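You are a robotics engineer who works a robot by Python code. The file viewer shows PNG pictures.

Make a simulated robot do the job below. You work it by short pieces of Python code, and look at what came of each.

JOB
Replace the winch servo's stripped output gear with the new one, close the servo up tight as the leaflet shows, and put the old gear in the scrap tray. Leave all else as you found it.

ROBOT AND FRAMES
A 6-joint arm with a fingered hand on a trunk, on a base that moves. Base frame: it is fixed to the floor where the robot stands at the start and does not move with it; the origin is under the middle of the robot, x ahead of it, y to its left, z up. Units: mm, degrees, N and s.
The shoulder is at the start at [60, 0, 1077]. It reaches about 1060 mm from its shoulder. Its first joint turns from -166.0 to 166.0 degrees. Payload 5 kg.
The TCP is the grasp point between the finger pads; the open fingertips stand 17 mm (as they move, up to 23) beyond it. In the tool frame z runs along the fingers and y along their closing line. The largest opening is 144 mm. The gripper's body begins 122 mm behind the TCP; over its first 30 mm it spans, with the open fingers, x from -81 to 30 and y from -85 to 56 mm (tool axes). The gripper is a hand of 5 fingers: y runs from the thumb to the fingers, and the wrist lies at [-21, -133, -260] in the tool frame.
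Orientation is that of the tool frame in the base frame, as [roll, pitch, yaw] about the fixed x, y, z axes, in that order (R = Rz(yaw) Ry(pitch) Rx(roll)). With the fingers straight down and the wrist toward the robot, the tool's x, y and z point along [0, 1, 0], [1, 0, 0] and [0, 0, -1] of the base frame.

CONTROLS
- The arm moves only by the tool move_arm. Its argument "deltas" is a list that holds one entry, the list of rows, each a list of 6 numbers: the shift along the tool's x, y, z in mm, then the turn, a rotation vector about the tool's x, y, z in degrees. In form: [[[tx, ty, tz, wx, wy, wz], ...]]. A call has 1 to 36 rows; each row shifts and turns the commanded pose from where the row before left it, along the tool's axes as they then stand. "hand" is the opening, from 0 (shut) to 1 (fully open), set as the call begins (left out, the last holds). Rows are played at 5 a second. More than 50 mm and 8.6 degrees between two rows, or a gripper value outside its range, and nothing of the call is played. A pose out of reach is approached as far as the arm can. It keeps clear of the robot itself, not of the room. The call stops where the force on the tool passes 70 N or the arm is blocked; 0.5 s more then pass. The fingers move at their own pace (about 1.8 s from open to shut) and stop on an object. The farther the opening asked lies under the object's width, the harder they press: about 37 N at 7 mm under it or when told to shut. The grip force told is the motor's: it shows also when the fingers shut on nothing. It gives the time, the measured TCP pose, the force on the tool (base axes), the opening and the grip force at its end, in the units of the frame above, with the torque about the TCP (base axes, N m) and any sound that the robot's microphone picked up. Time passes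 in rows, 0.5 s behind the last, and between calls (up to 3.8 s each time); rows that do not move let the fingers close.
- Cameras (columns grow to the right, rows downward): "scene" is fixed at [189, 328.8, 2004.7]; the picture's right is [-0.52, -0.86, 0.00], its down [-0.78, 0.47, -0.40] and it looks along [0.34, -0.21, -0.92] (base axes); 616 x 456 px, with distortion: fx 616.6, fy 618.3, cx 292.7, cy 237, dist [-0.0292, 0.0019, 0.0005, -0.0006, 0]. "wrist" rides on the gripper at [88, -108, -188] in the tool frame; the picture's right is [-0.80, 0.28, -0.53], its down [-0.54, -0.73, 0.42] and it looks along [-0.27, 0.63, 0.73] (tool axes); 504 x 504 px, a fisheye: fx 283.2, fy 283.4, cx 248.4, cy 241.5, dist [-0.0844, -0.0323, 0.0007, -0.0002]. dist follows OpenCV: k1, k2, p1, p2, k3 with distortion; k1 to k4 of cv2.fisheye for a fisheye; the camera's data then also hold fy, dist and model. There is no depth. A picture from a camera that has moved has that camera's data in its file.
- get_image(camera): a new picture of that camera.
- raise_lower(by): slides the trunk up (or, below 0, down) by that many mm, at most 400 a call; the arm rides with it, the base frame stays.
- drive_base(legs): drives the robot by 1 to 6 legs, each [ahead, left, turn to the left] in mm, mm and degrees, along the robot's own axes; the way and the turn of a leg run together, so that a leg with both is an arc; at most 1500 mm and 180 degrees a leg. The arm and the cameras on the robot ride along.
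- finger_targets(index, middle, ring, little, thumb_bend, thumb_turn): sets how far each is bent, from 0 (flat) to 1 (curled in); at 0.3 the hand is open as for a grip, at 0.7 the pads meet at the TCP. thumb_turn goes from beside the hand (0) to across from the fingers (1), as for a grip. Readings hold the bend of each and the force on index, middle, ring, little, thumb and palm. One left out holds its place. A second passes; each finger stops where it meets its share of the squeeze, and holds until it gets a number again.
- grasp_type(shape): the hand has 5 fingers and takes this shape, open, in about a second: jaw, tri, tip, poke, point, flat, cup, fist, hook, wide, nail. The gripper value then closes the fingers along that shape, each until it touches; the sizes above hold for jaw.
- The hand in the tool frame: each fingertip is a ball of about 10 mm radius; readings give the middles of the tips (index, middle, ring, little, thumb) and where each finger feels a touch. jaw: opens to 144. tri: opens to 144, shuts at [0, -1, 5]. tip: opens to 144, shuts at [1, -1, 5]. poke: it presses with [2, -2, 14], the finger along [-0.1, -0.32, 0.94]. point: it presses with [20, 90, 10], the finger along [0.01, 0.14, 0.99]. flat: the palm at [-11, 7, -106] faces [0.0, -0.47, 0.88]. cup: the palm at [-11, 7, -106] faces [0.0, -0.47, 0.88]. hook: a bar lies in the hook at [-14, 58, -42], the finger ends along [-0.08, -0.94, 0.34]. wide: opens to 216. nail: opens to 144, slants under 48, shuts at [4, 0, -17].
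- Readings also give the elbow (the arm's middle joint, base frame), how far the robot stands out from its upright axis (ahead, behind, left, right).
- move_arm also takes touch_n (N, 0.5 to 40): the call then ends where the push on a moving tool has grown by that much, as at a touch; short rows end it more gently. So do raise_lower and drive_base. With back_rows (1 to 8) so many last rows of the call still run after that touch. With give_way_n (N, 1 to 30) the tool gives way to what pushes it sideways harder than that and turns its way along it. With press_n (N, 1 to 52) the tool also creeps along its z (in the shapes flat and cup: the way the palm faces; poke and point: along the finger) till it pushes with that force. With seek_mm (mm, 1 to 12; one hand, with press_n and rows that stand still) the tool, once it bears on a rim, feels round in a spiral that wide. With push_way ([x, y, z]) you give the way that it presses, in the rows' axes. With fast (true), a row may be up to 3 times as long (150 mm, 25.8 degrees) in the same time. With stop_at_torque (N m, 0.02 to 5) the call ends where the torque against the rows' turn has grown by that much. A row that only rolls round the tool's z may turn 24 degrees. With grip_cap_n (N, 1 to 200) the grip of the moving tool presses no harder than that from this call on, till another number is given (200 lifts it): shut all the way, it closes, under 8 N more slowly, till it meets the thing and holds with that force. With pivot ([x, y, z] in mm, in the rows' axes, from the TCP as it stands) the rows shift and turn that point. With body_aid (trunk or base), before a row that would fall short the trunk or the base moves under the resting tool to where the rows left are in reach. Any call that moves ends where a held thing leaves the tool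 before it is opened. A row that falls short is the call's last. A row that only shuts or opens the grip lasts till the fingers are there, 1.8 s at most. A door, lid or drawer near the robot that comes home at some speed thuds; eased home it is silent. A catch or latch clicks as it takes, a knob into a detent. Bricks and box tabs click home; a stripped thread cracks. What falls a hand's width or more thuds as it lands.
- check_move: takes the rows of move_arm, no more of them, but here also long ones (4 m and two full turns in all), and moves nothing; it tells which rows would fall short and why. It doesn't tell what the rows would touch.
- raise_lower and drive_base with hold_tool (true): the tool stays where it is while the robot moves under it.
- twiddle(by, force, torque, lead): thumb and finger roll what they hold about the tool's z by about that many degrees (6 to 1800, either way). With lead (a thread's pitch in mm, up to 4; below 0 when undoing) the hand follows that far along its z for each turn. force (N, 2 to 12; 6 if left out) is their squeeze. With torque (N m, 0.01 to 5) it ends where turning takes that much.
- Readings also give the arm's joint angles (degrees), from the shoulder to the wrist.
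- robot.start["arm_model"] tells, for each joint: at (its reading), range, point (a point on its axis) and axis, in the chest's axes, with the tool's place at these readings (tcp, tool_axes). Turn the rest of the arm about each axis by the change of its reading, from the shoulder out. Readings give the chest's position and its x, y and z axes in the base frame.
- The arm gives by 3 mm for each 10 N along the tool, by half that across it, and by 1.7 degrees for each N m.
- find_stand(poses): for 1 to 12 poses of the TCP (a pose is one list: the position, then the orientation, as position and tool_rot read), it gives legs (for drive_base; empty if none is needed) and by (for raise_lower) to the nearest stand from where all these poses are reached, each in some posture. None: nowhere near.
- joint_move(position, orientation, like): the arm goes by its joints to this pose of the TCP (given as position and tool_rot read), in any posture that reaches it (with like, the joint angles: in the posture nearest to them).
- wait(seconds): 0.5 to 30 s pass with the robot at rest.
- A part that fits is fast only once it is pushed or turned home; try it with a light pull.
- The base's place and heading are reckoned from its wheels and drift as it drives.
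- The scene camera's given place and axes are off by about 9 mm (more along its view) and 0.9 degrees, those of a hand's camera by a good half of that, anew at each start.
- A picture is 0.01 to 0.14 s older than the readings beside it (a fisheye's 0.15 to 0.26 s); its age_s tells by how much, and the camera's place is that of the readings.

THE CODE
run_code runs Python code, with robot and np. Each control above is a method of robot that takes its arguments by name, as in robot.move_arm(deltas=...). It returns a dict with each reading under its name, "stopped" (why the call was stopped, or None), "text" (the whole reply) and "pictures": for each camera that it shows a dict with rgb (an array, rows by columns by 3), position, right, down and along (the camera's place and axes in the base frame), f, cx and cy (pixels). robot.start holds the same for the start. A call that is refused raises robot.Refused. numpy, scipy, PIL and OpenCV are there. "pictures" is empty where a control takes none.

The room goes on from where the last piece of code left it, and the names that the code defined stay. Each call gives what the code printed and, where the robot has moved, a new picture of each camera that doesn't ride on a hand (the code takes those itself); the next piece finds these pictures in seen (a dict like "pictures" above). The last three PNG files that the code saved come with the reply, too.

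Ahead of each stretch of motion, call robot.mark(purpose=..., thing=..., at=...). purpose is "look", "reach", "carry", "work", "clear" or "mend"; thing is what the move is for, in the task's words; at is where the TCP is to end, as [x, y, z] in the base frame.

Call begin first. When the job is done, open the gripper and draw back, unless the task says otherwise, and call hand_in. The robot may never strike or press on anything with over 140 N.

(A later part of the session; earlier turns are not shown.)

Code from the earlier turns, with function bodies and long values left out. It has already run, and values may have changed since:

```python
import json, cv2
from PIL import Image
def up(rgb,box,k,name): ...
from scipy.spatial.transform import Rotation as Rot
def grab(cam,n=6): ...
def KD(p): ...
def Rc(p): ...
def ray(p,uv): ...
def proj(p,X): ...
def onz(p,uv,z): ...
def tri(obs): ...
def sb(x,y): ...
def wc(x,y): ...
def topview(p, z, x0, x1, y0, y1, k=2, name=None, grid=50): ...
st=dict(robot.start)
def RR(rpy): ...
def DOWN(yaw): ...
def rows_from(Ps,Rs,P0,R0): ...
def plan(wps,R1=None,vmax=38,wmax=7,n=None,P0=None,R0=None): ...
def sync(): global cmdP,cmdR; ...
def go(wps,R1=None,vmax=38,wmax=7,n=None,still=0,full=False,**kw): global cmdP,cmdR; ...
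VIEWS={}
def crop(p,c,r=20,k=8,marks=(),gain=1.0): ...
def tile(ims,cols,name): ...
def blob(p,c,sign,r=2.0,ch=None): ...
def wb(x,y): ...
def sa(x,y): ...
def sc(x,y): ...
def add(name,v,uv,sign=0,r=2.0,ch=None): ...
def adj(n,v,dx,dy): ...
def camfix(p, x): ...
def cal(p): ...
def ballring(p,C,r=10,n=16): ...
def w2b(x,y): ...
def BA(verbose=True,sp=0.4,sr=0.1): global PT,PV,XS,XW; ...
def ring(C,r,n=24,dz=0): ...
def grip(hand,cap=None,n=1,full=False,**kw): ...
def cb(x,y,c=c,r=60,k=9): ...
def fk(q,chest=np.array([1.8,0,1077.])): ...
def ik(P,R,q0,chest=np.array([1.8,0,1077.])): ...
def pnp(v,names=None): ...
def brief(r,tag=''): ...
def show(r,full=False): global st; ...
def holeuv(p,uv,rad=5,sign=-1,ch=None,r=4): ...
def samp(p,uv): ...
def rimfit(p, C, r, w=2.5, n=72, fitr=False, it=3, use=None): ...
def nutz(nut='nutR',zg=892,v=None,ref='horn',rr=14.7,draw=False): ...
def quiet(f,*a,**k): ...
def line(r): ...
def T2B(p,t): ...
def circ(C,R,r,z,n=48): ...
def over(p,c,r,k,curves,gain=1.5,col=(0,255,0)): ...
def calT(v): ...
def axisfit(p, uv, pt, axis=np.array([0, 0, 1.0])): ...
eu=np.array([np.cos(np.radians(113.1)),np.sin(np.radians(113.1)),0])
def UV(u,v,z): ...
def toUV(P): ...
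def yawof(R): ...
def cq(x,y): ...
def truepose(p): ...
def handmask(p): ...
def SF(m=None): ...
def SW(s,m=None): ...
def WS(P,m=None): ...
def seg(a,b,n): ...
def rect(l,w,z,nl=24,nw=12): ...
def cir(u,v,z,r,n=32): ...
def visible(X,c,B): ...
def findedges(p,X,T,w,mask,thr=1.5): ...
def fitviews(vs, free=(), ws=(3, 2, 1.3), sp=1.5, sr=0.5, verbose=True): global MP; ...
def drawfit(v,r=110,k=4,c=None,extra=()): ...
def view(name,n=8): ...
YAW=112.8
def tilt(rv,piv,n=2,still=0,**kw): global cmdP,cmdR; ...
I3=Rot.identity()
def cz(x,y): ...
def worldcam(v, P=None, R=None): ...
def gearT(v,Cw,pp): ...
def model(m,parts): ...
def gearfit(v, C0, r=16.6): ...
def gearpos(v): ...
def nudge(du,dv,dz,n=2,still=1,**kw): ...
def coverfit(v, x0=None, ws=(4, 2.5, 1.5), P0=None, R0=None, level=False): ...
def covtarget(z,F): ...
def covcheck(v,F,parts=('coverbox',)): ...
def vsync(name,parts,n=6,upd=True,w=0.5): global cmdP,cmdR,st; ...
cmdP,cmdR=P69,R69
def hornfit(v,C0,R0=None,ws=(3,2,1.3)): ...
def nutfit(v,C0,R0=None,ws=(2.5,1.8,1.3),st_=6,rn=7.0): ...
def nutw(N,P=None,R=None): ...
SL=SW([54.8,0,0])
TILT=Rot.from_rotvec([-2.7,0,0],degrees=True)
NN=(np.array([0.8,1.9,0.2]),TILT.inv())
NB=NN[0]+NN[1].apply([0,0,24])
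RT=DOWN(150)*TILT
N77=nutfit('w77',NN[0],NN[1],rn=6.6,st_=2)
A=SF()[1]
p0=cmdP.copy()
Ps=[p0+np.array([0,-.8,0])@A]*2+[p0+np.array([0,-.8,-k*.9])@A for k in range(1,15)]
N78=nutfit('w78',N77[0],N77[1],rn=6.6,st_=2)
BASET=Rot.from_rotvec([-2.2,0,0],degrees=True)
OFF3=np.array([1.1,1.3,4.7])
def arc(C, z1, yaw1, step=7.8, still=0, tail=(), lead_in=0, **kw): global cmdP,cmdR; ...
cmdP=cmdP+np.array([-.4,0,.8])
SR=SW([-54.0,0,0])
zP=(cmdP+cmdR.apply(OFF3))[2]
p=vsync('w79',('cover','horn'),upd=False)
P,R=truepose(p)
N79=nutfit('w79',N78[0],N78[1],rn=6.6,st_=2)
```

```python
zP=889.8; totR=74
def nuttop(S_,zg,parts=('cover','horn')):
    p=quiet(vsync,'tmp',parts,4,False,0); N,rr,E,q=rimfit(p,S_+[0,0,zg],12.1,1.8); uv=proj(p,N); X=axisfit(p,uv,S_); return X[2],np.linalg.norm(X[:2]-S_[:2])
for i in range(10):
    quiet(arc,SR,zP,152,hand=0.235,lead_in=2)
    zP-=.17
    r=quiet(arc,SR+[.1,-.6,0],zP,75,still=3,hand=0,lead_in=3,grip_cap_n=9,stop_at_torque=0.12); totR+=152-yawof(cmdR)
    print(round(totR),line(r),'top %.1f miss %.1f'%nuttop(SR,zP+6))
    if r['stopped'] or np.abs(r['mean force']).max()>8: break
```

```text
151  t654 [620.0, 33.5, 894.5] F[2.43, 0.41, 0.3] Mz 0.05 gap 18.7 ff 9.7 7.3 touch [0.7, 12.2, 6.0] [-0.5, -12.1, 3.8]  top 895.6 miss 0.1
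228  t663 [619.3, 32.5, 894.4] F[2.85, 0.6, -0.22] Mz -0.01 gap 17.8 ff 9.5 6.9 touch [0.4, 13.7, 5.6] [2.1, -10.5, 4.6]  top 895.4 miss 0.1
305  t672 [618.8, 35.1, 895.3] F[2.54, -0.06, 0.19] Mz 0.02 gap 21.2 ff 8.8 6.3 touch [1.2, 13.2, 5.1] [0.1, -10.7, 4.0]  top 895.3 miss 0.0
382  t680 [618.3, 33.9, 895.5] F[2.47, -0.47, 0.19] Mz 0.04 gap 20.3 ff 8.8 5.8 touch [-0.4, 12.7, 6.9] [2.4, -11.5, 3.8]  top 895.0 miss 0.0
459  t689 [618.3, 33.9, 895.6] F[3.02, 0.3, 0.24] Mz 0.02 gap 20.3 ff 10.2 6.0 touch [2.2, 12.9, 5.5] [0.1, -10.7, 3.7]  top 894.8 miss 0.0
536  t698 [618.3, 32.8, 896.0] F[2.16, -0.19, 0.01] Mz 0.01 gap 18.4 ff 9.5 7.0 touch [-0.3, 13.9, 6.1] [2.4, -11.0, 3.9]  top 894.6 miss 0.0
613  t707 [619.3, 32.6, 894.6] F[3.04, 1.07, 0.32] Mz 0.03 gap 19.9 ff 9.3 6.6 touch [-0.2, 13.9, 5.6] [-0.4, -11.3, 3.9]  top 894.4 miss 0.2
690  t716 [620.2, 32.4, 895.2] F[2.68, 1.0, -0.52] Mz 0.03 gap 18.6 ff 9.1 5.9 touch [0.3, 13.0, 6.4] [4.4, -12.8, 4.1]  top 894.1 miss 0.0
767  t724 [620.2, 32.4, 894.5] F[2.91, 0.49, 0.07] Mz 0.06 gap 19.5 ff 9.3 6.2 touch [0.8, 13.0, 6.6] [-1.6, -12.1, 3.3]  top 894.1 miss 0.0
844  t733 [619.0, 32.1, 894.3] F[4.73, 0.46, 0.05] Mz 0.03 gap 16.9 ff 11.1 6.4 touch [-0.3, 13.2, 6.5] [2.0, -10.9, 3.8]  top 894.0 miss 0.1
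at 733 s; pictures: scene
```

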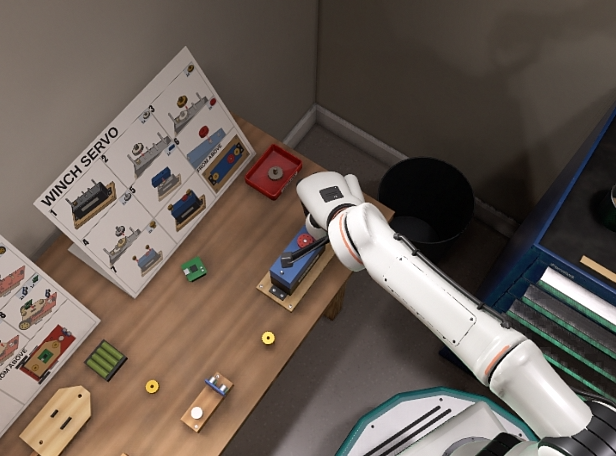

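```python
for i in range(11):
    quiet(arc,SR,zP,152,hand=0.235,lead_in=2)
    zP-=.25
    r=quiet(arc,SR+[.8,-.5,0],zP,75,still=3,hand=0,lead_in=3,grip_cap_n=9,stop_at_torque=0.10); totR+=152-yawof(cmdR)
    print(round(totR),line(r),'top %.1f miss %.1f'%nuttop(SR,zP+6))
    if r['stopped'] or np.abs(r['mean force']).max()>8 or r['moment'][2]>.1: break
print(st['text'])
```

```text
921  t742 [619.4, 33.9, 894.1] F[2.56, 0.56, -0.11] Mz -0.03 gap 17.6 ff 8.9 6.5 touch [1.7, 13.4, 5.3] [0.2, -12.3, 4.6]  top 893.8 miss 0.2
998  t751 [619.1, 33.9, 893.6] F[2.7, 0.25, 0.22] Mz 0.02 gap 21.7 ff 8.9 6.5 touch [0.0, 13.1, 4.7] [1.8, -11.6, 3.9]  top 893.3 miss 0.1
1075  t759 [619.2, 34.5, 894.0] F[1.38, -1.19, 0.17] Mz 0.03 gap 19.6 ff 9.7 7.2 touch [1.9, 13.5, 4.6] [0.1, -10.8, 3.4]  top 893.2 miss 0.0
1152  t768 [619.0, 32.8, 894.7] F[0.51, 1.41, -0.15] Mz 0.01 gap 19.8 ff 7.5 7.4 touch [0.2, 13.0, 5.1] [0.8, -11.0, 4.1]  top 892.6 miss 0.1
1229  t777 [621.5, 33.9, 896.1] F[2.95, 0.85, 0.36] Mz 0.03 gap 17.0 ff 10.0 7.3 touch [1.9, 12.2, 5.9] [-0.6, -12.0, 3.3]  top 892.5 miss 0.2
1306  t785 [620.0, 32.9, 896.0] F[1.87, -0.19, -0.08] Mz 0.01 gap 19.9 ff 9.3 6.9 touch [0.4, 12.5, 5.6] [1.7, -12.1, 4.8]  top 892.5 miss 0.1
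1383  t794 [620.1, 32.7, 895.2] F[-1.29, -0.45, 0.06] Mz 0.03 gap 21.3 ff 7.3 8.5 touch [0.7, 13.3, 5.0] [-0.3, -10.9, 4.1]  top 892.0 miss 0.0
1460  t803 [620.4, 33.2, 895.3] F[2.93, 1.5, 0.14] Mz 0.05 gap 20.4 ff 10.1 7.4 touch [0.1, 12.6, 5.0] [-0.4, -12.0, 4.2]  top 892.0 miss 0.1
1537  t812 [619.5, 34.6, 895.9] F[2.75, 0.32, -0.21] Mz 0.11 gap 20.4 ff 9.0 6.8 touch [0.9, 12.7, 6.2] [1.0, -12.1, 4.0]  top 892.4 miss 0.1
time_s: 811.6
position: [619.5, 34.6, 895.9]
tool_rot: [177.3, -0.4, 75.2]
wrist_force: [1.9, 0.7, 0.1]
mean force: [2.75, 0.32, -0.21]
moment: [0.0, -0.03, 0.11]
finger_gap: 20.4
grip_force: 8.6
shape: tip
bend: [0.64, 1.0, 1.0, 1.0, 0.64, 1.0]
finger forces: [9.0, 0.0, 0.1, 0.0, 6.8, 0.0]
fingertips: [[1.4, 20.1, 6.1], [-12.5, -3.5, -84.1], [-36.3, -5.6, -93.5], [-52.3, -8.0, -99.2], [0.5, -20.7, 4.0]]
touch: [[0.9, 12.7, 6.2], -, -, -, [1.0, -12.1, 4.0]]
joint angles: [-6.6, -4.5, 0.0, 111.7, -33.3, 42.9, 23.9]
elbow: [70.5, 0.3, 1231.7]
joints allow a turn about the tool's z of: [120.0, -130.0]
trunk travel left (down, up): [-287.0, 303.0]
robot x, y, heading: [1.9, -3.1, -0.1]
stands out: [677.0, 319.0, 319.0, 319.0]
chest position: [1.5, 1.1, 877.4]
chest axes: [[1.0, 0.0, -0.0009], [0.0, 1.0, -0.0005], [0.0009, 0.0005, 1.0]]
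at 812 s; pictures: scene
```

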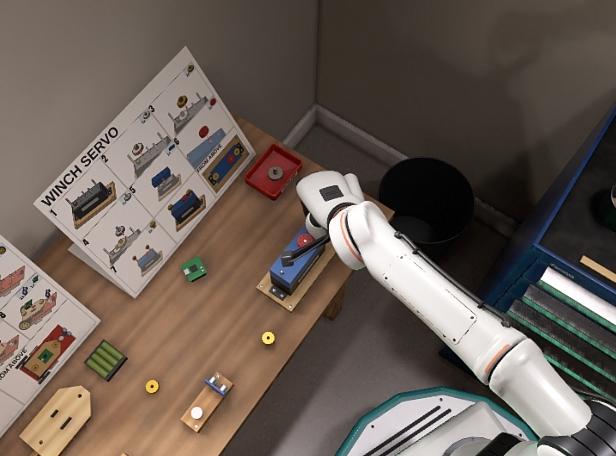

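```python
def mz(n=4):
    global st
    L=[]
    for _ in range(n): st=robot.wait(seconds=.5); L.append(st['moment'][2])
    return round(float(np.mean(L)),3)
p=vsync('w80',('cover','horn'),upd=False); P,R=truepose(p); print('Mz',st['moment'],WS(P+R.apply(OFF3)),WS(cmdP+cmdR.apply(OFF3)))
cmdP=P+np.array([-.5,0,0]); cmdR=R
zP=888.0
arc(SR,zP,140,hand=0.235,lead_in=2)
grip(0,16,3); m0=st['moment'][2]
y0=yawof(cmdR)
r=arc(SR,zP,100,step=2.0,stop_at_torque=0.16); print('turned',y0-yawof(RR(st['tool_rot'])),'Mz',mz(2),'start',m0)
```

```text
w80 true [618.4  34.  895.6] [176.9  -0.3  75.2] true-read [-0.8 -0.6 -0.5] [-0.2 -0.3 -0.1] n 170 inl 0.71
Mz [-0.01, -0.01, 0.09] [-53.4  -0.4 891. ] [-54.8   0.5 885.9]
 816.1 [622.9, 31.8, 891.2] [177.9, -0.2, 139.8] F [0.0, -0.2, -0.4] M [0.02, 0.03, -0.02] gap 36.3 ff (0.1, 0.0)  
 818.0 [623.1, 32.3, 890.9] [177.8, -0.4, 139.7] F [0.7, 0.61, 0.22] M [0.04, -0.01, -0.02] gap 20.1 ff (15.6, 13.8) tips [1.6, 18.5, 5.6] [0.6, -20.3, 3.6] touch [[0.9, 12.1, 5.9], None, None, None, [-0.2, -12.0, 3.6]] 
stopped in row 19: the torque grew by the amount asked; the commanded pose is now the measured one 823.7 [622.2, 28.8, 890.8] [177.8, 0.1, 109.0] F [1.8, -4.7, 0.1] M [-0.03, -0.04, 0.12] gap 19.6 ff (13.0, 14.8) tips [1.1, 18.3, 6.2] [0.5, -19.5, 2.7] touch [[1.6, 10.5, 5.6], None, None, None, [4.6, -11.8, 3.8]] {'stopped in row 19': 'the torque grew by the amount asked; the commanded pose is now the measured one'}
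turned 30.999999999999986 Mz 0.15 start -0.02
at 825 s; pictures: scene
```

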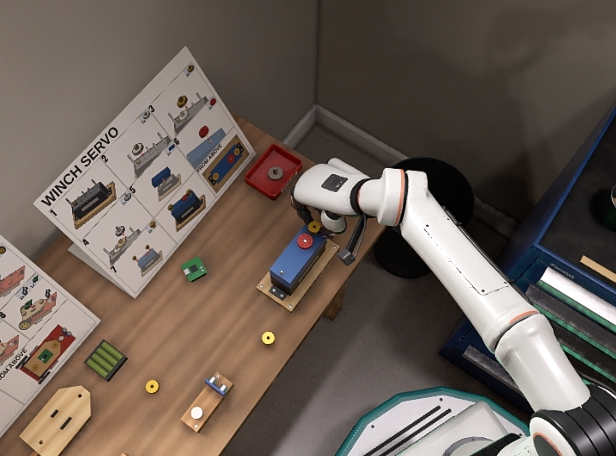

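```python
robot.mark(purpose='clear',thing='right thumb nut',at=list(SR+[0,0,930]))
grip(0.27,None,2); sync()
fitviews({'w17':('coverbox',)},ws=(3,2,1.3),sp=.7,sr=.2); q=worldcam('w17',np.array([501.0,216.0,799.5]),RR([-180,0.1,113.2])) if 'cmd' in VIEWS['w17'] else cal('w17')
t=calT('w17'); uv=proj(t,np.array([0,0,10.]))-40+(np.array([368,292])+.5)/8
NL,rr,E,qq=rimfit(q,onz(q,uv,802.3),12.1,2,fitr=True); print(NL,rr,qq)
robot.mark(purpose='reach',thing='left thumb nut',at=[NL[0],NL[1],802])
RN=DOWN(YAW)*BASET; OFFP=np.array([0.9,1.0,4.7]); T=NL-RN.apply(OFFP); T[2]=0
go([cmdP+[0,0,35],UV(-110,572,930),UV(-15,552,900),T+[0,0,860],T+[0,0,828]],RN,vmax=30)
p=vsync('w81',('cover',),upd=False); print(cmdP,st['position'])
p=worldcam('w81')
N2,rr,E,qq=rimfit(p,NL,12.1,3.5,fitr=True,use=lambda a:(a<160)|(a>280)); print(N2,rr,qq)
tile([over(p,proj(p,NL),35,10,[circ(N2,I3,12.1,0),circ(N2,I3,12.1,-10),circ(N2,I3,6.5,-24)],1.4)],1,'a.png')
```

```text
827.3 [622.5, 28.5, 891.1] [177.8, 0.1, 109.2] F [0.29, -0.59, -0.17] M [-0.01, -0.02, 0.03] gap 39.4 ff (0.1, 0.1)  
w17 true [501.6 215.2 799. ] [-179.9    0.1  113.2] true-read [ 0.4 -0.7  0. ] [-0.   0.1  0. ] n 32 inl 1.00
[499.7 216.3 802.3] 11.968896275160226 0.6527777777777778
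 831.0 [500.2, 218.0, 828.9] [177.6, 0.0, 111.9] F [-0.4, 0.7, -0.8] M [-0.02, 0.01, 0.0] gap 39.4 ff (0.0, 0.1)  
w81 true [500.1 218.4 828. ] [177.6  -0.1 112. ] true-read [ 0.2 -0.6 -1.5] [0.1 0.  0.1] n 29 inl 1.00
[498.9 215.1 828. ] [499.9, 219.0, 829.5]
[498.3 213.3 802.3] 11.947345007783214 0.6595744680851063
at 832 s; pictures: scene, a.png
```

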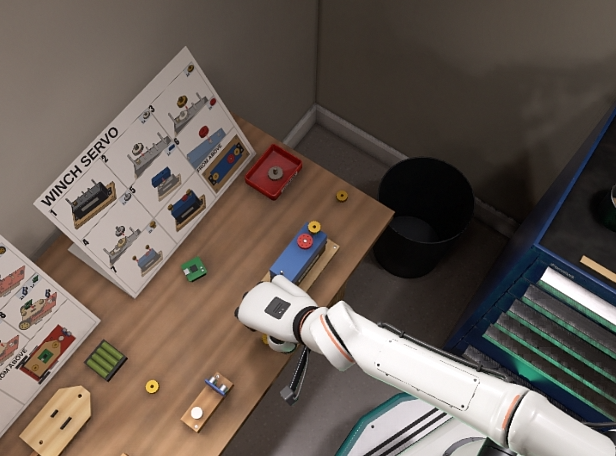

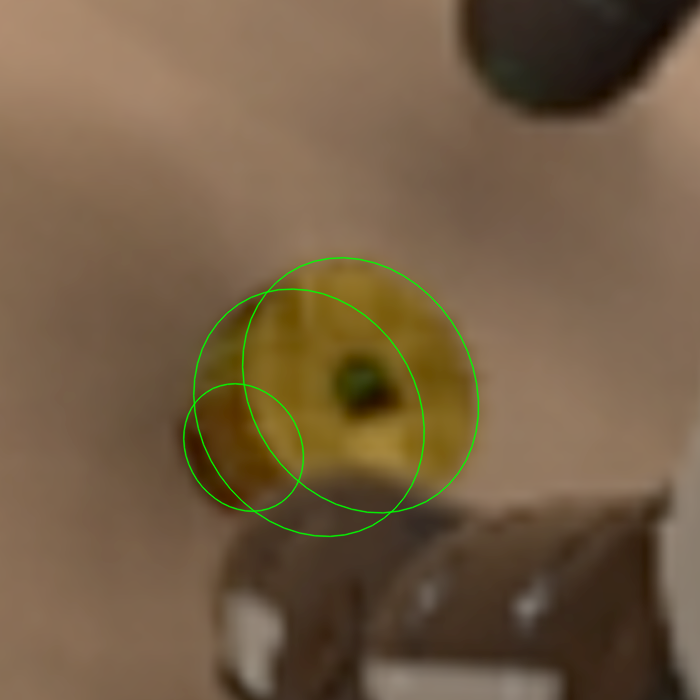

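```python
cmdP=np.array([500.1,218.4,828.7]); cmdR=RR([177.6,0,111.95]); p=worldcam('w81',cmdP,cmdR)
NL,rr,E,qq=rimfit(p,np.array([499.6,216.5,802.3]),12.1,2,fitr=True,use=lambda a:(a<160)|(a>280)); print(NL,rr)
T=NL-RN.apply(OFFP); T[2]=802.0
go([T+[0,0,12],T],RN,vmax=8,hand=0.23,touch_n=3,still=1)
grip(0,9,4); st=robot.wait(seconds=.5); view('w82')
N82=nutfit('w82',np.array([.9,1.2,-.3]),BASET.inv(),rn=6.6,st_=3)
tile([N82[2],crop(calT('w82'),proj(calT('w82'),N82[0]+[0,0,6]),28,12,gain=1.5)],2,'a.png')
```

```text
[500.  216.5 802.3] 11.996439149688758
 833.2 [500.1, 215.0, 801.5] [178.3, -0.1, 113.0] F [0.5, 0.3, 0.8] M [-0.02, 0.0, 0.0] gap 32.0 ff (0.0, 0.0)  
 835.1 [500.1, 215.0, 801.4] [178.3, -0.2, 112.8] F [0.02, 0.11, 0.13] M [-0.01, -0.03, 0.0] gap 20.1 ff (8.5, 8.4) tips [1.2, 19.4, 6.1] [-0.3, -21.1, 4.3] touch [[1.4, 11.7, 4.8], None, None, None, [0.3, -11.1, 4.1]] 
w82 nut top in tool [ 0.5  1.  -0. ] tilt [ 3.2  2.4 -0. ] n 104 inl 0.71
at 836 s; pictures: scene, a.png
```

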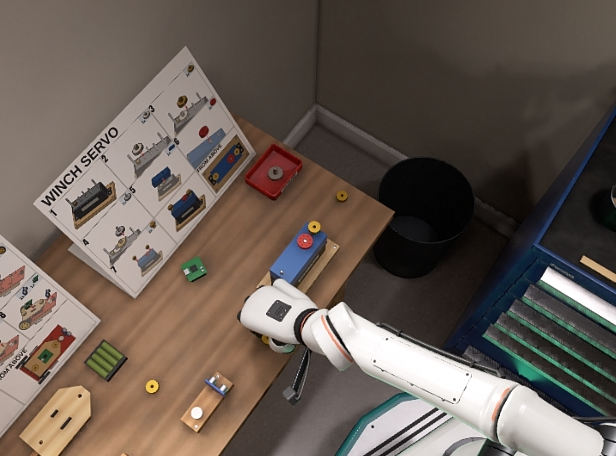

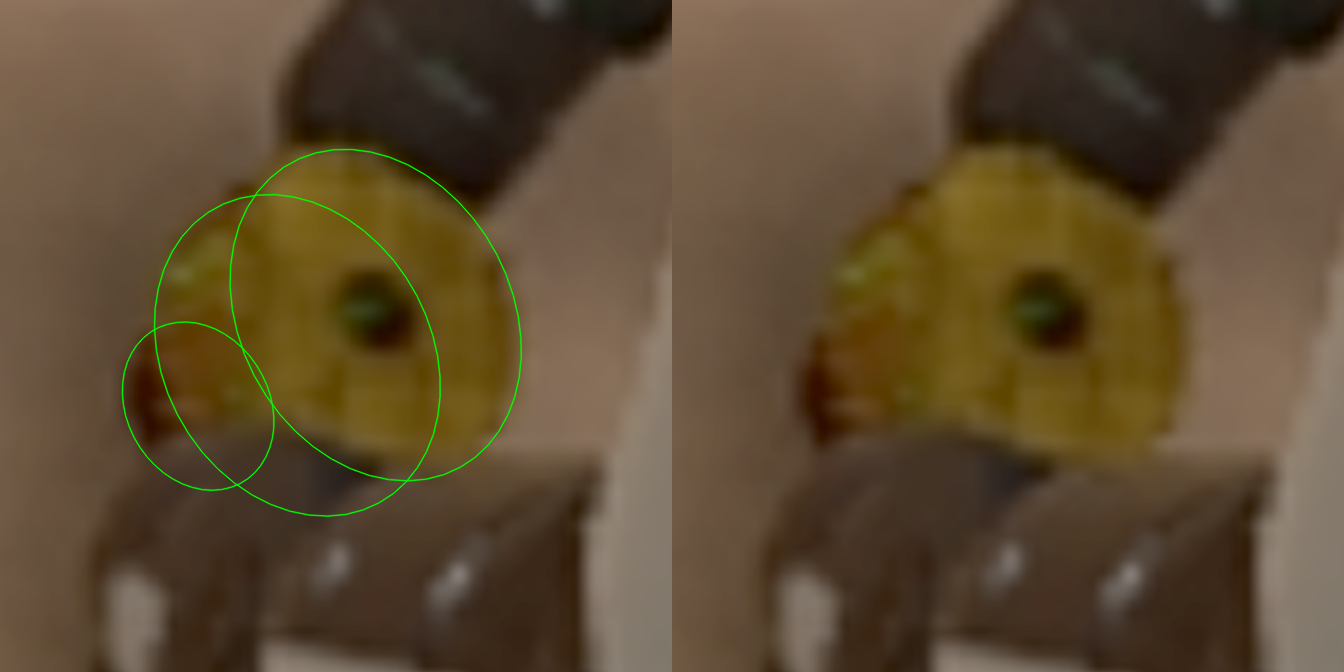

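```python
robot.mark(purpose='carry',thing='left thumb nut',at=list(SL+[0,0,896]))
NN=(np.array([0.7,1.0,0.0]),Rot.from_rotvec([2.5,.8,0],degrees=True)); NB=NN[0]+NN[1].apply([0,0,24])
RT=DOWN(190)*BASET; T=SL+[0,0,885]-RT.apply(NB)
go([cmdP+[0,0,55],UV(-20,556,905),T+[0,0,14]+16*eu,T],RT,vmax=22)
p=vsync('w83',('cover','horn','nutR'))
N83=nutfit('w83',NN[0],NN[1],rn=6.6,st_=2); print(nutw(N83),nutw(NN))
tile([cv2.resize(N83[2],(700,700)),over(p,proj(p,SL+[0,0,890]),35,10,[circ(SL,I3,2.5,879.4),circ(SL,I3,3.5,868.9)],1.8)],2,'a.png')
```

```text
839.4 [582.3, 134.0, 909.8] [177.5, -0.1, -170.0] F [-0.7, 0.3, -0.8] M [-0.02, -0.03, 0.0] gap 20.6 ff (8.2, 8.2) tips [1.3, 19.6, 6.1] [-0.3, -21.1, 4.3] touch [[1.2, 11.9, 4.6], None, None, None, [0.6, -11.8, 3.6]] 
w83 true [582.7 134.3 907.4] [ 177.6   -0.  -170. ] true-read [ 0.4  0.1 -2.4] [-0.1 -0.1  0.1] n 154 inl 0.92
w83 nut top in tool [ 1.   0.9 -0.1] tilt [4.  0.6 0. ] n 105 inl 0.68
(array([ 54. ,   2.9, 907.6]), array([ 53.4,   2.5, 883.6])) (array([ 54.1,   3.2, 907.5]), array([ 54.1,   2.9, 883.5]))
at 840 s; pictures: scene, a.png
```

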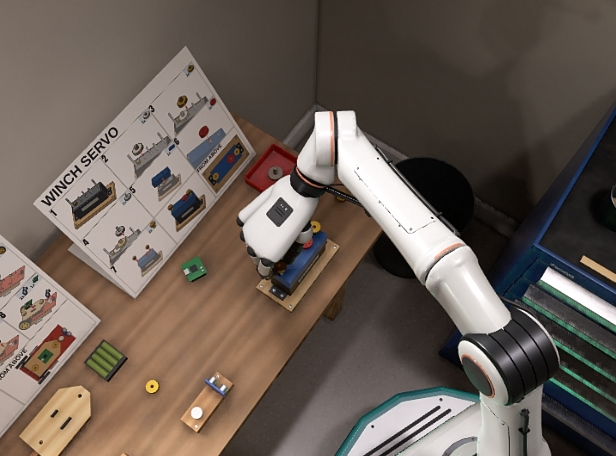

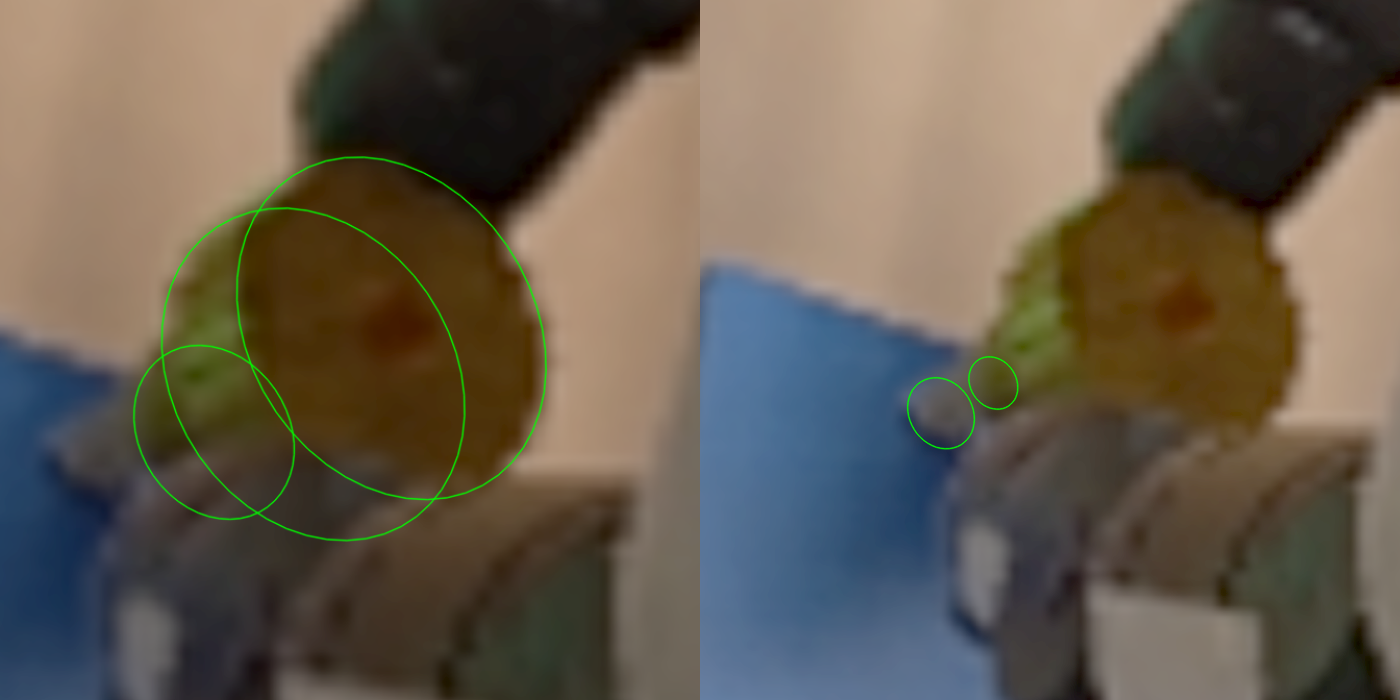

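```python
SL=SW([54.7,0,0])
nudge(.9,-2.7,-1.6,n=3,still=1)
p=vsync('w84',('cover','horn','nutR'),upd=False); P,R=truepose(p)
N84=nutfit('w84',N83[0],Rot.from_rotvec([3,.6,0],degrees=True),rn=6.6,st_=1.5); print(nutw(N84,P,R))
tile([over(p,proj(p,SL+[0,0,890]),35,12,[circ(SL,I3,2.5,879.4),circ(SL,I3,3.5,868.9),circ(SL,I3,6.6,882),circ(SL,I3,12.1,906)],1.8)],1,'a.png')
```

```text
840.8 [580.1, 134.1, 908.8] [177.5, -0.1, -170.1] F [-0.4, -0.3, -0.3] M [0.02, 0.03, -0.01] gap 20.6 ff (8.3, 8.2) tips [1.3, 19.6, 6.1] [-0.3, -21.1, 4.3] touch [[1.3, 11.6, 4.8], None, None, None, [0.0, -12.0, 3.5]] 
w84 true [580.  134.1 907.3] [ 177.6   -0.1 -169.9] true-read [-0.1  0.  -1.3] [-0.1 -0.1  0.2] n 154 inl 0.94
w84 nut top in tool [ 1.   0.7 -0.3] tilt [4.7 0.9 0. ] n 105 inl 0.65
(array([ 54.7,   0.3, 907.6]), array([ 53.9,  -0.3, 883.6]))
at 841 s; pictures: scene, a.png
```

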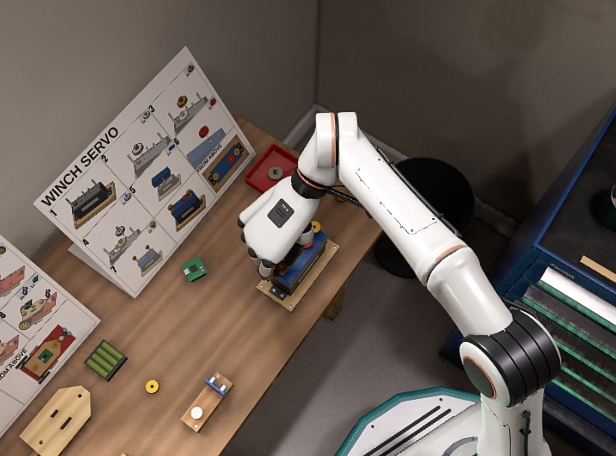

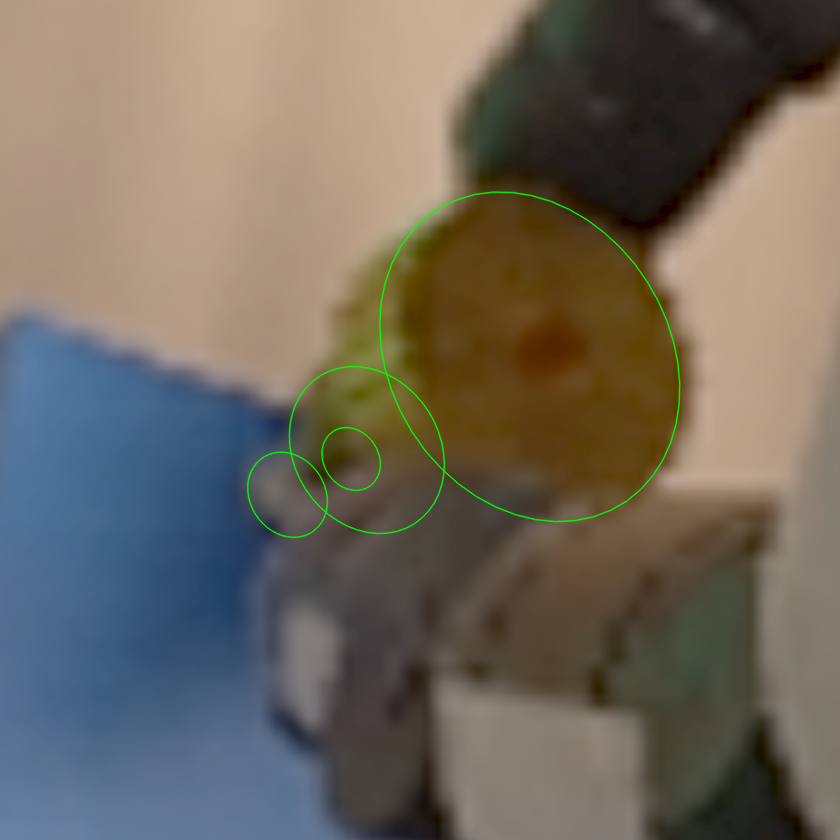

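```python
print(cmdP, yawof(cmdR), OFF3, SL, SR)
```

```text
[579.9 134.1 905.8] 190.03286129479145 [1.1 1.3 4.7] [578.7 134.5   0. ] [620.8  34.3   0. ]
at 841 s; pictures: none, as the robot has not moved
```

```python
OFF3=np.array([1.0,0.6,4.7])
robot.mark(purpose='work',thing='left thumb nut',at=[float(cmdP[0]),float(cmdP[1]),896.0])
r=nudge(0.4,0,-13.5,n=15,still=2,touch_n=2.0)
print(line(r))
p=vsync('w85',('cover','horn','nutR'))
print(cmdP, WS(cmdP), WS(cmdP+cmdR.apply(OFF3)))
from PIL import Image
Image.fromarray(np.clip(p['rgb'],0,255).astype(np.uint8)).resize((1008,1008),Image.LANCZOS).save('a.png')
```

```text
stopped in row 12: the force on the tool changed by as much as was asked; the commanded pose now lies on the row's line, as far along as the tool got 844.2 [578.1, 133.6, 897.7] [177.6, -0.1, -170.0] F [0.5, 0.6, -1.3] M [-0.02, -0.01, 0.0] gap 18.8 ff (7.5, 7.9) tips [1.1, 18.9, 6.2] [1.5, -21.6, 4.2] touch [[1.3, 12.2, 5.9], None, None, None, [1.4, -12.1, 4.9]] {'stopped in row 12': "the force on the tool changed by as much as was asked; the commanded pose now lies on the row's line, as far along as the tool got"}
stopped in row 12: the force on the tool changed by as much as was asked; the commanded pose now lies on the row's line, as far along as the tool got t844 [578.1, 133.6, 897.7] F[0.5, 0.6, -1.3] Mz 0.00 gap 18.8 ff 7.5 7.9 touch [1.3, 12.2, 5.9] [1.4, -12.1, 4.9] {'stopped in row 12': "the force on the tool changed by as much as was asked; the commanded pose now lies on the row's line, as far along as the tool got"}
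w85 true [579.9 134.4 896.2] [ 177.8   -0.  -170. ] true-read [ 1.9  0.8 -1.6] [-0.1 -0.1 -0. ] n 152 inl 0.92
[579.9 134.4 896.2] [ 54.2   1.1 896.2] [ 55.2   0.3 891.5]
at 845 s; pictures: scene, a.png
```

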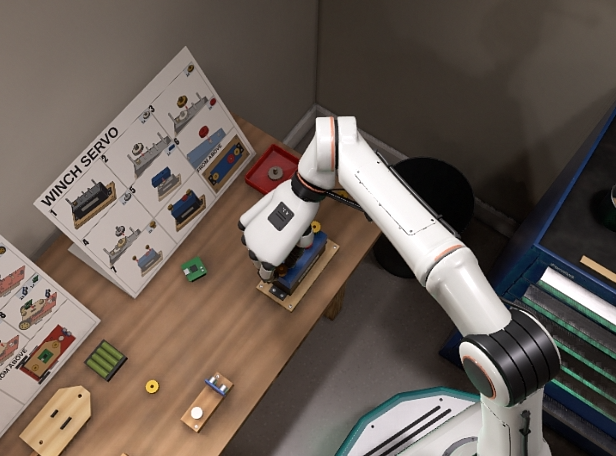

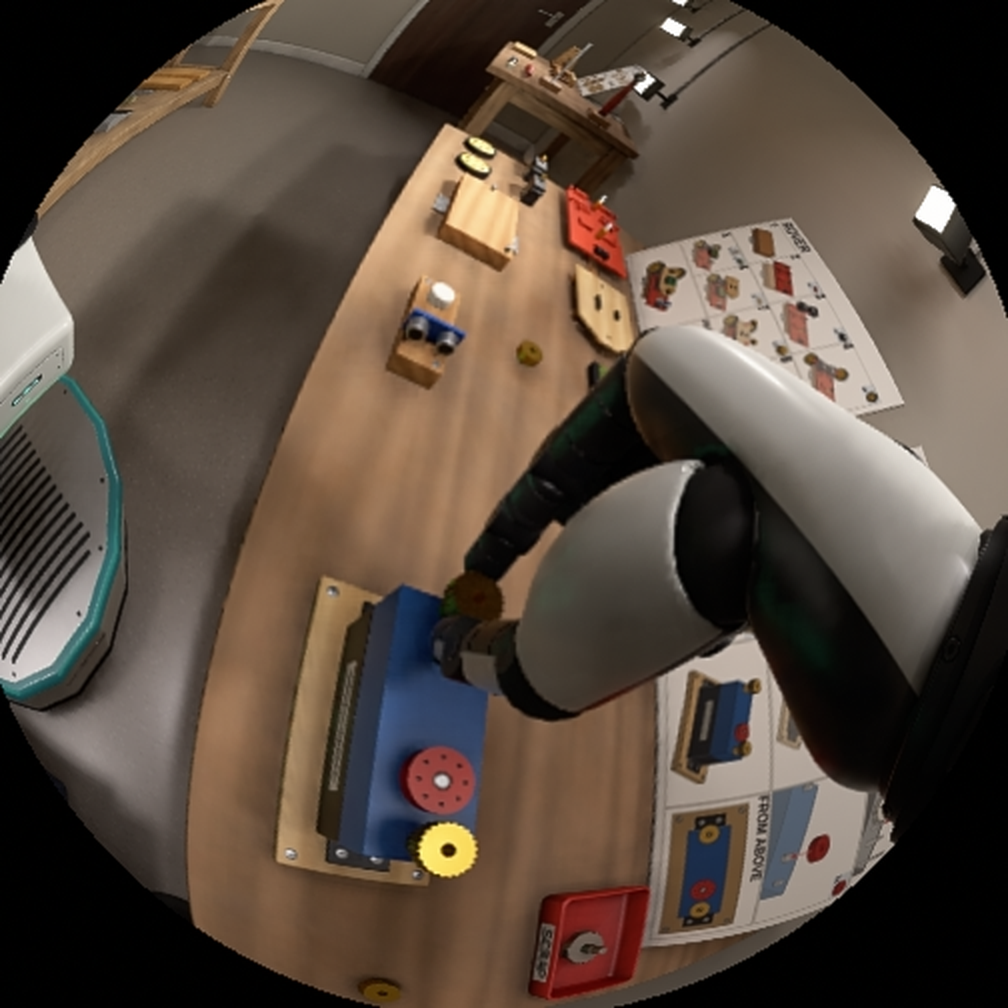

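```python
N=nutfit('w85',np.array([0.5,0.3,-0.3]))
print(nutw(N))
Image.fromarray(N[2]).save('a.png')
print(st.get('mean force'), st['wrist_force'])
```

```text
w85 nut top in tool [ 1.8  0.4 -0.1] tilt [ 5.8 -2.5  0. ] n 97 inl 0.64
(array([ 55. ,  -0.5, 896.4]), array([ 53.3,   0.1, 872.4]))
[0.56, -0.64, -1.48] [0.6, 0.0, -0.9]
at 845 s; pictures: a.png
```

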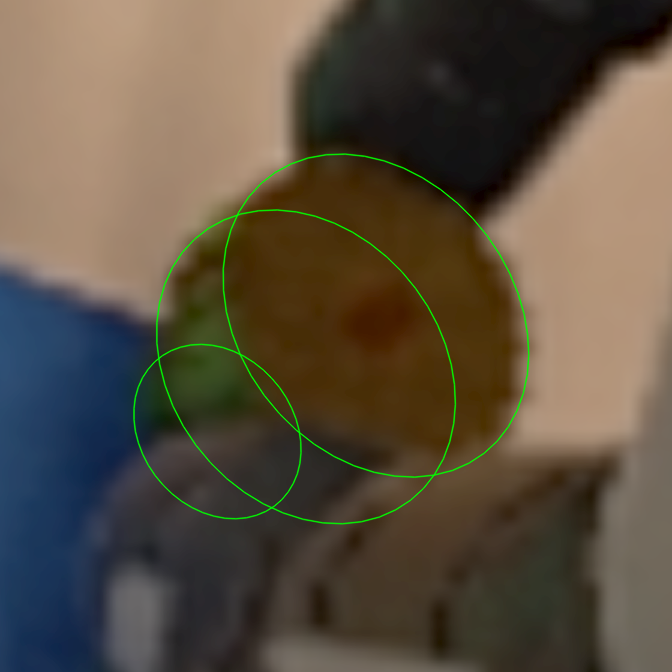

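```python
zP=(cmdP+cmdR.apply(OFF3))[2]; print(zP)
r=arc(SL,zP-2.6,20,still=3,stop_at_torque=0.12)
print(line(r))
c=(cmdP.copy(),cmdR)
p=vsync('w86',('cover','horn','nutR'),upd=False)
P,R=truepose(p); print('true pinch',WS(P+R.apply(OFF3)),'cmd pinch',WS(cmdP+cmdR.apply(OFF3)))
N=nutfit('w86',np.array([0.5,0.3,-0.3])); print(nutw(N,P,R))
print(st.get('mean force'))
Image.fromarray(np.clip(p['rgb'],0,255).astype(np.uint8)).resize((1008,1008),Image.LANCZOS).save('a.png'); Image.fromarray(N[2]).save('b.png')
```

```text
891.5259920056401
 850.1 [575.7, 135.6, 896.4] [178.0, 0.0, 20.1] F [2.58, -0.79, 2.67] M [0.02, -0.01, 0.02] gap 18.4 ff (9.1, 7.5) tips [0.7, 20.1, 6.1] [0.9, -20.3, 3.8] touch [[0.9, 12.9, 5.6], None, None, None, [0.7, -10.8, 5.1]] 
 t850 [575.7, 135.6, 896.4] F[2.58, -0.79, 2.67] Mz 0.02 gap 18.4 ff 9.1 7.5 touch [0.9, 12.9, 5.6] [0.7, -10.8, 5.1] 
w86 true [576.4 135.6 896.5] [178.2  -0.   20.3] true-read [0.7 0.  0.1] [0.2 0.  0.2] n 129 inl 0.88
true pinch [ 55.8  -0.6 891.8] cmd pinch [ 54.7   0.  888.9]
w86 nut top in tool [ 1.9  1.2 -0.3] tilt [ 2.3 -0.9  0. ] n 100 inl 0.73
(array([ 55.4,   0.2, 896.8]), array([ 55.6,  -0.1, 872.8]))
[2.85, -0.78, 2.18]
at 851 s; pictures: scene, a.png, b.png
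```

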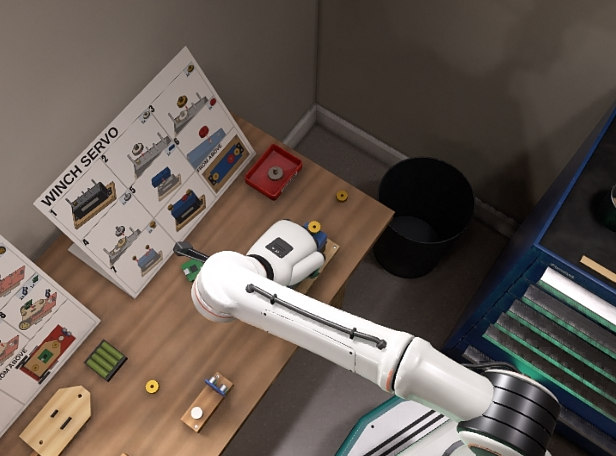

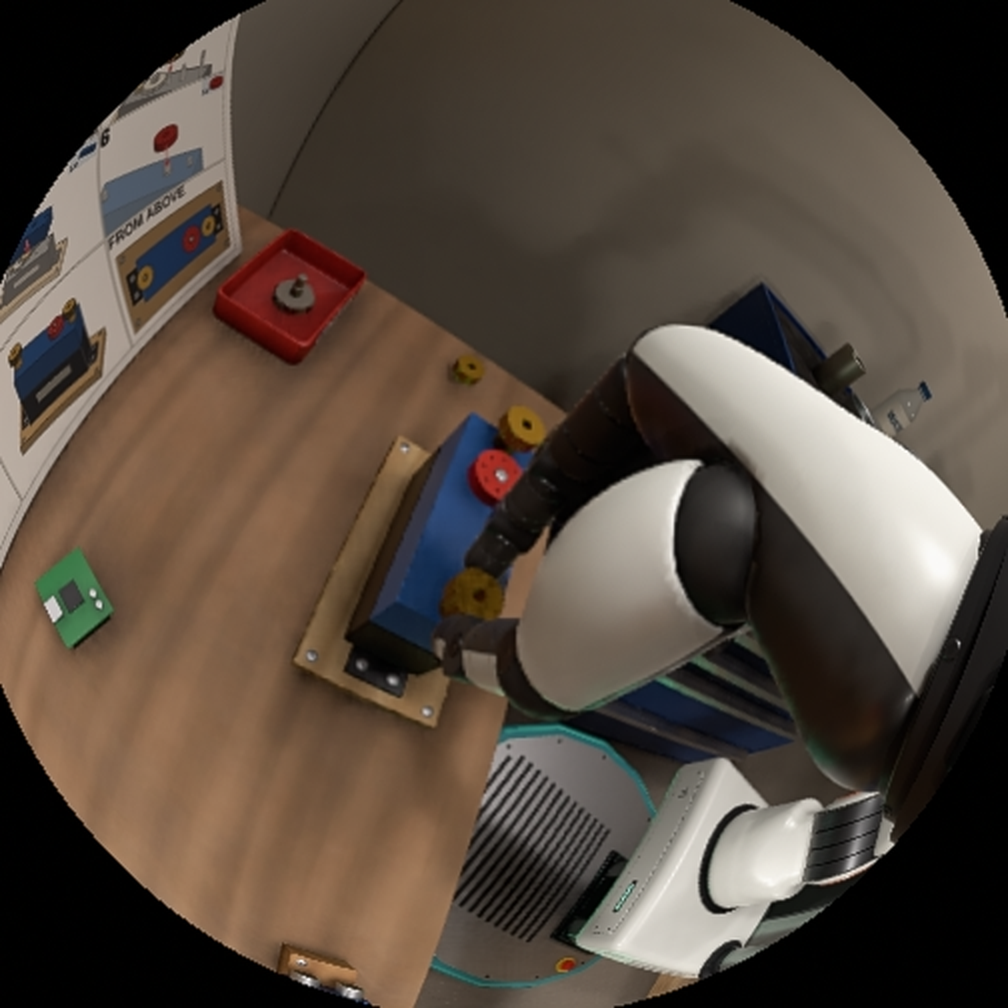

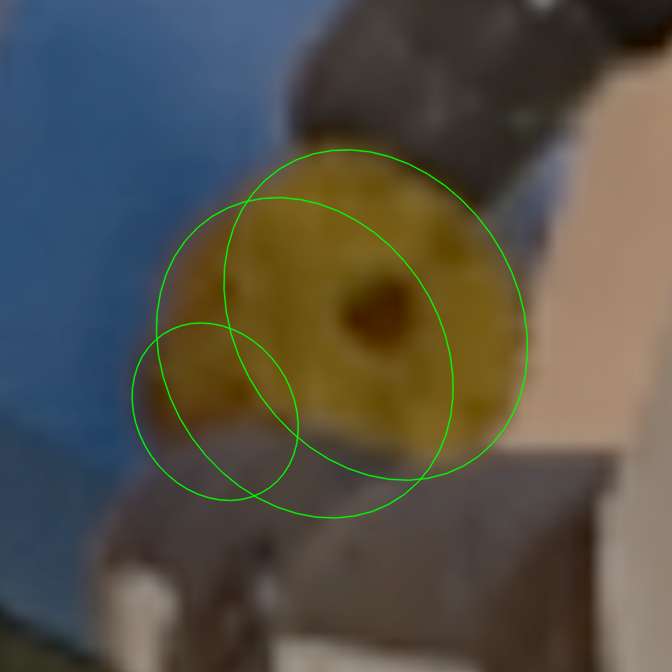

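```python
r=nudge(0,0,3.4,n=3,still=3)
print(line(r))
p=vsync('w87',('cover','horn','nutR'),upd=False)
P,R=truepose(p); print('true pinch',WS(P+R.apply(OFF3)),'cmd pinch',WS(cmdP+cmdR.apply(OFF3)))
N=nutfit('w87',np.array([1.5,0.8,-0.3])); print(nutw(N,P,R))
print(st.get('mean force'))
```

```text
851.9 [575.7, 135.2, 897.8] [178.0, 0.2, 20.0] F [3.41, -1.5, -3.85] M [-0.05, 0.02, 0.04] gap 20.3 ff (8.8, 6.3) tips [0.7, 20.1, 6.1] [1.1, -19.9, 3.9] touch [[0.8, 12.6, 5.9], None, None, None, [2.0, -11.2, 3.9]] 
 t852 [575.7, 135.2, 897.8] F[3.41, -1.5, -3.85] Mz 0.04 gap 20.3 ff 8.8 6.3 touch [0.8, 12.6, 5.9] [2.0, -11.2, 3.9] 
w87 true [575.9 135.5 897.4] [178.2   0.3  20. ] true-read [-0.1  0.3 -0.4] [ 0.1  0.1 -0. ] n 132 inl 0.92
true pinch [ 55.9  -1.2 892.7] cmd pinch [ 54.7   0.  892.3]
w87 nut top in tool [ 2.5  0.9 -0. ] tilt [1.4 1.4 0. ] n 102 inl 0.75
(array([ 55.6,   0.3, 897.4]), array([ 55.4,   0.8, 873.4]))
[3.03, -1.53, -3.73]
at 852 s; pictures: scene
```

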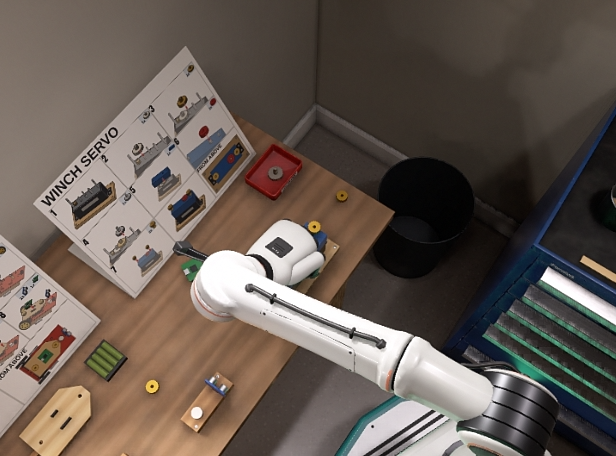

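```python
OFF3=np.array([1.5,0.7,4.7])
zP=890.3
r=arc(SL,zP,195,hand=0.235,lead_in=2,still=1); print(line(r))
p=vsync('w88',('cover','horn','nutR'),upd=False)
P,R=truepose(p); print('true pinch',WS(P+R.apply(OFF3)),'cmd pinch',WS(cmdP+cmdR.apply(OFF3)))
print(nuttop(SL,896.3,('cover','horn','nutR')))
print(st.get('mean force'))
Image.fromarray(np.clip(p['rgb'],0,255).astype(np.uint8)).resize((1008,1008),Image.LANCZOS).save('a.png')
```

```text
859.4 [579.4, 134.0, 898.2] [177.9, 0.1, -164.9] F [0.3, -0.4, -0.1] M [0.01, -0.06, -0.01] gap 35.2 ff (0.1, 0.1)  
 t859 [579.4, 134.0, 898.2] F[0.3, -0.4, -0.1] Mz -0.01 gap 35.2 ff 0.1 0.1 touch None None 
w88 true [581.2 134.  896.4] [ 177.9   -0.  -164.9] true-read [ 1.7 -0.  -1.4] [ 0.1 -0.   0.1] n 149 inl 0.93
true pinch [ 54.3   0.8 891.7] cmd pinch [ 54.7   0.  890.3]
(np.float64(895.638137674996), np.float64(0.0892899360860588))
[0.11, -0.03, -0.19]
at 860 s; pictures: scene, a.png
```

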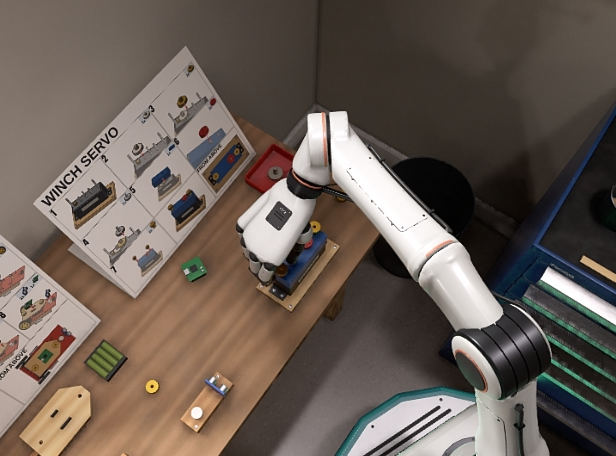

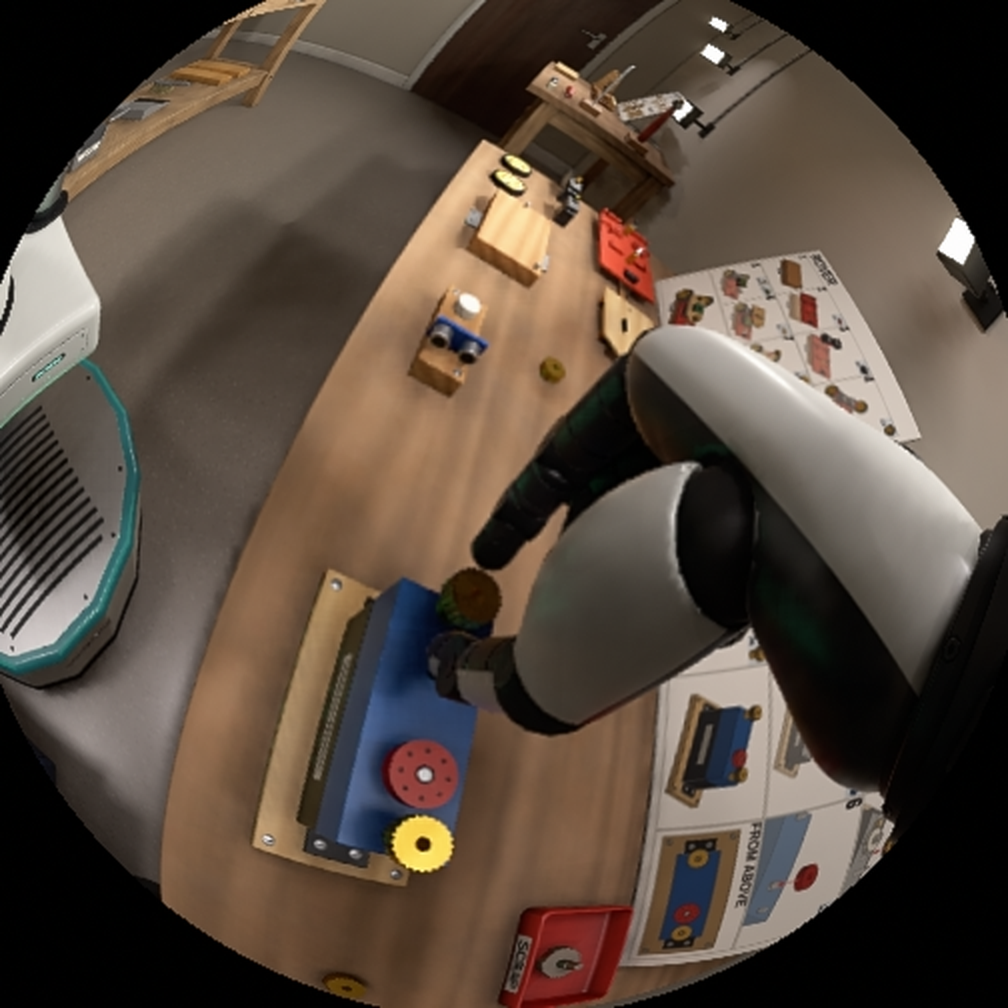

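```python
cmdP,cmdR=truepose(cal('w88'))
PARTS=('cover','horn','nutR')
ztop=895.6; total=170
def cycle():
    global ztop,total,cmdP,cmdR
    y0=yawof(cmdR); z0=(cmdP+cmdR.apply(OFF3))[2]
    r=quiet(arc,SL,z0-1.8,20,still=3,hand=0,lead_in=3,grip_cap_n=9,stop_at_torque=0.10); print('turn',line(r))
    total+=y0-yawof(cmdR)
    if r['stopped']: return False
    r=quiet(arc,SL,ztop-0.4-5.0,198,hand=0.235,lead_in=2,still=2); print('back',line(r))
    if r['stopped']: return False
    c=WS(cmdP+cmdR.apply(OFF3))
    p=quiet(vsync,'tmpL',PARTS,4,False,0); P,R=truepose(p); t=WS(P+R.apply(OFF3))
    zt,e=nuttop(SL,ztop-0.4,PARTS)
    print('total %.0f'%total,'cmd',c,'true',t,'nut top %.2f off %.2f'%(zt,e))
    if np.linalg.norm(t-c)>3.5 or abs(zt-ztop+0.4)>1.2: return False
    cmdP,cmdR=P,R; ztop=0.5*(zt+ztop-0.4)
    return True
for i in range(3):
    if not cycle(): print('halt'); break
```

```text
turn  t867 [575.4, 134.5, 896.3] F[1.41, -0.85, 3.06] Mz 0.02 gap 20.3 ff 8.5 7.5 touch [0.1, 12.8, 4.9] [0.8, -10.9, 4.4] 
back  t874 [578.4, 133.6, 893.0] F[-0.47, -0.14, 0.09] Mz 0.04 gap 34.6 ff 0.0 0.0 touch None None 
total 345 cmd [ 54.7   0.  890.2] true [ 54.8  -0.4 889. ] nut top 895.10 off 0.06
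turn  t881 [575.6, 133.8, 892.9] F[2.76, -0.26, 3.34] Mz 0.01 gap 19.3 ff 10.1 8.7 touch [1.1, 12.3, 5.4] [2.1, -12.4, 4.1] 
back  t888 [578.5, 132.7, 892.8] F[0.15, 0.41, -0.18] Mz -0.04 gap 36.5 ff 0.0 0.0 touch None None 
total 523 cmd [ 54.7   0.  889.7] true [ 53.8  -0.3 889.3] nut top 894.40 off 0.26
turn  t896 [575.7, 135.6, 892.2] F[3.41, -1.9, 2.18] Mz -0.01 gap 21.8 ff 9.8 6.5 touch [0.0, 14.6, 4.9] [2.0, -11.3, 3.7] 
back  t903 [578.3, 133.4, 894.8] F[-0.38, -0.11, 0.01] Mz 0.01 gap 31.5 ff 0.0 0.0 touch None None 
total 701 cmd [ 54.7   0.  889.2] true [ 54.5  -0.1 889.4] nut top 893.78 off 0.28
at 903 s; pictures: scene
```

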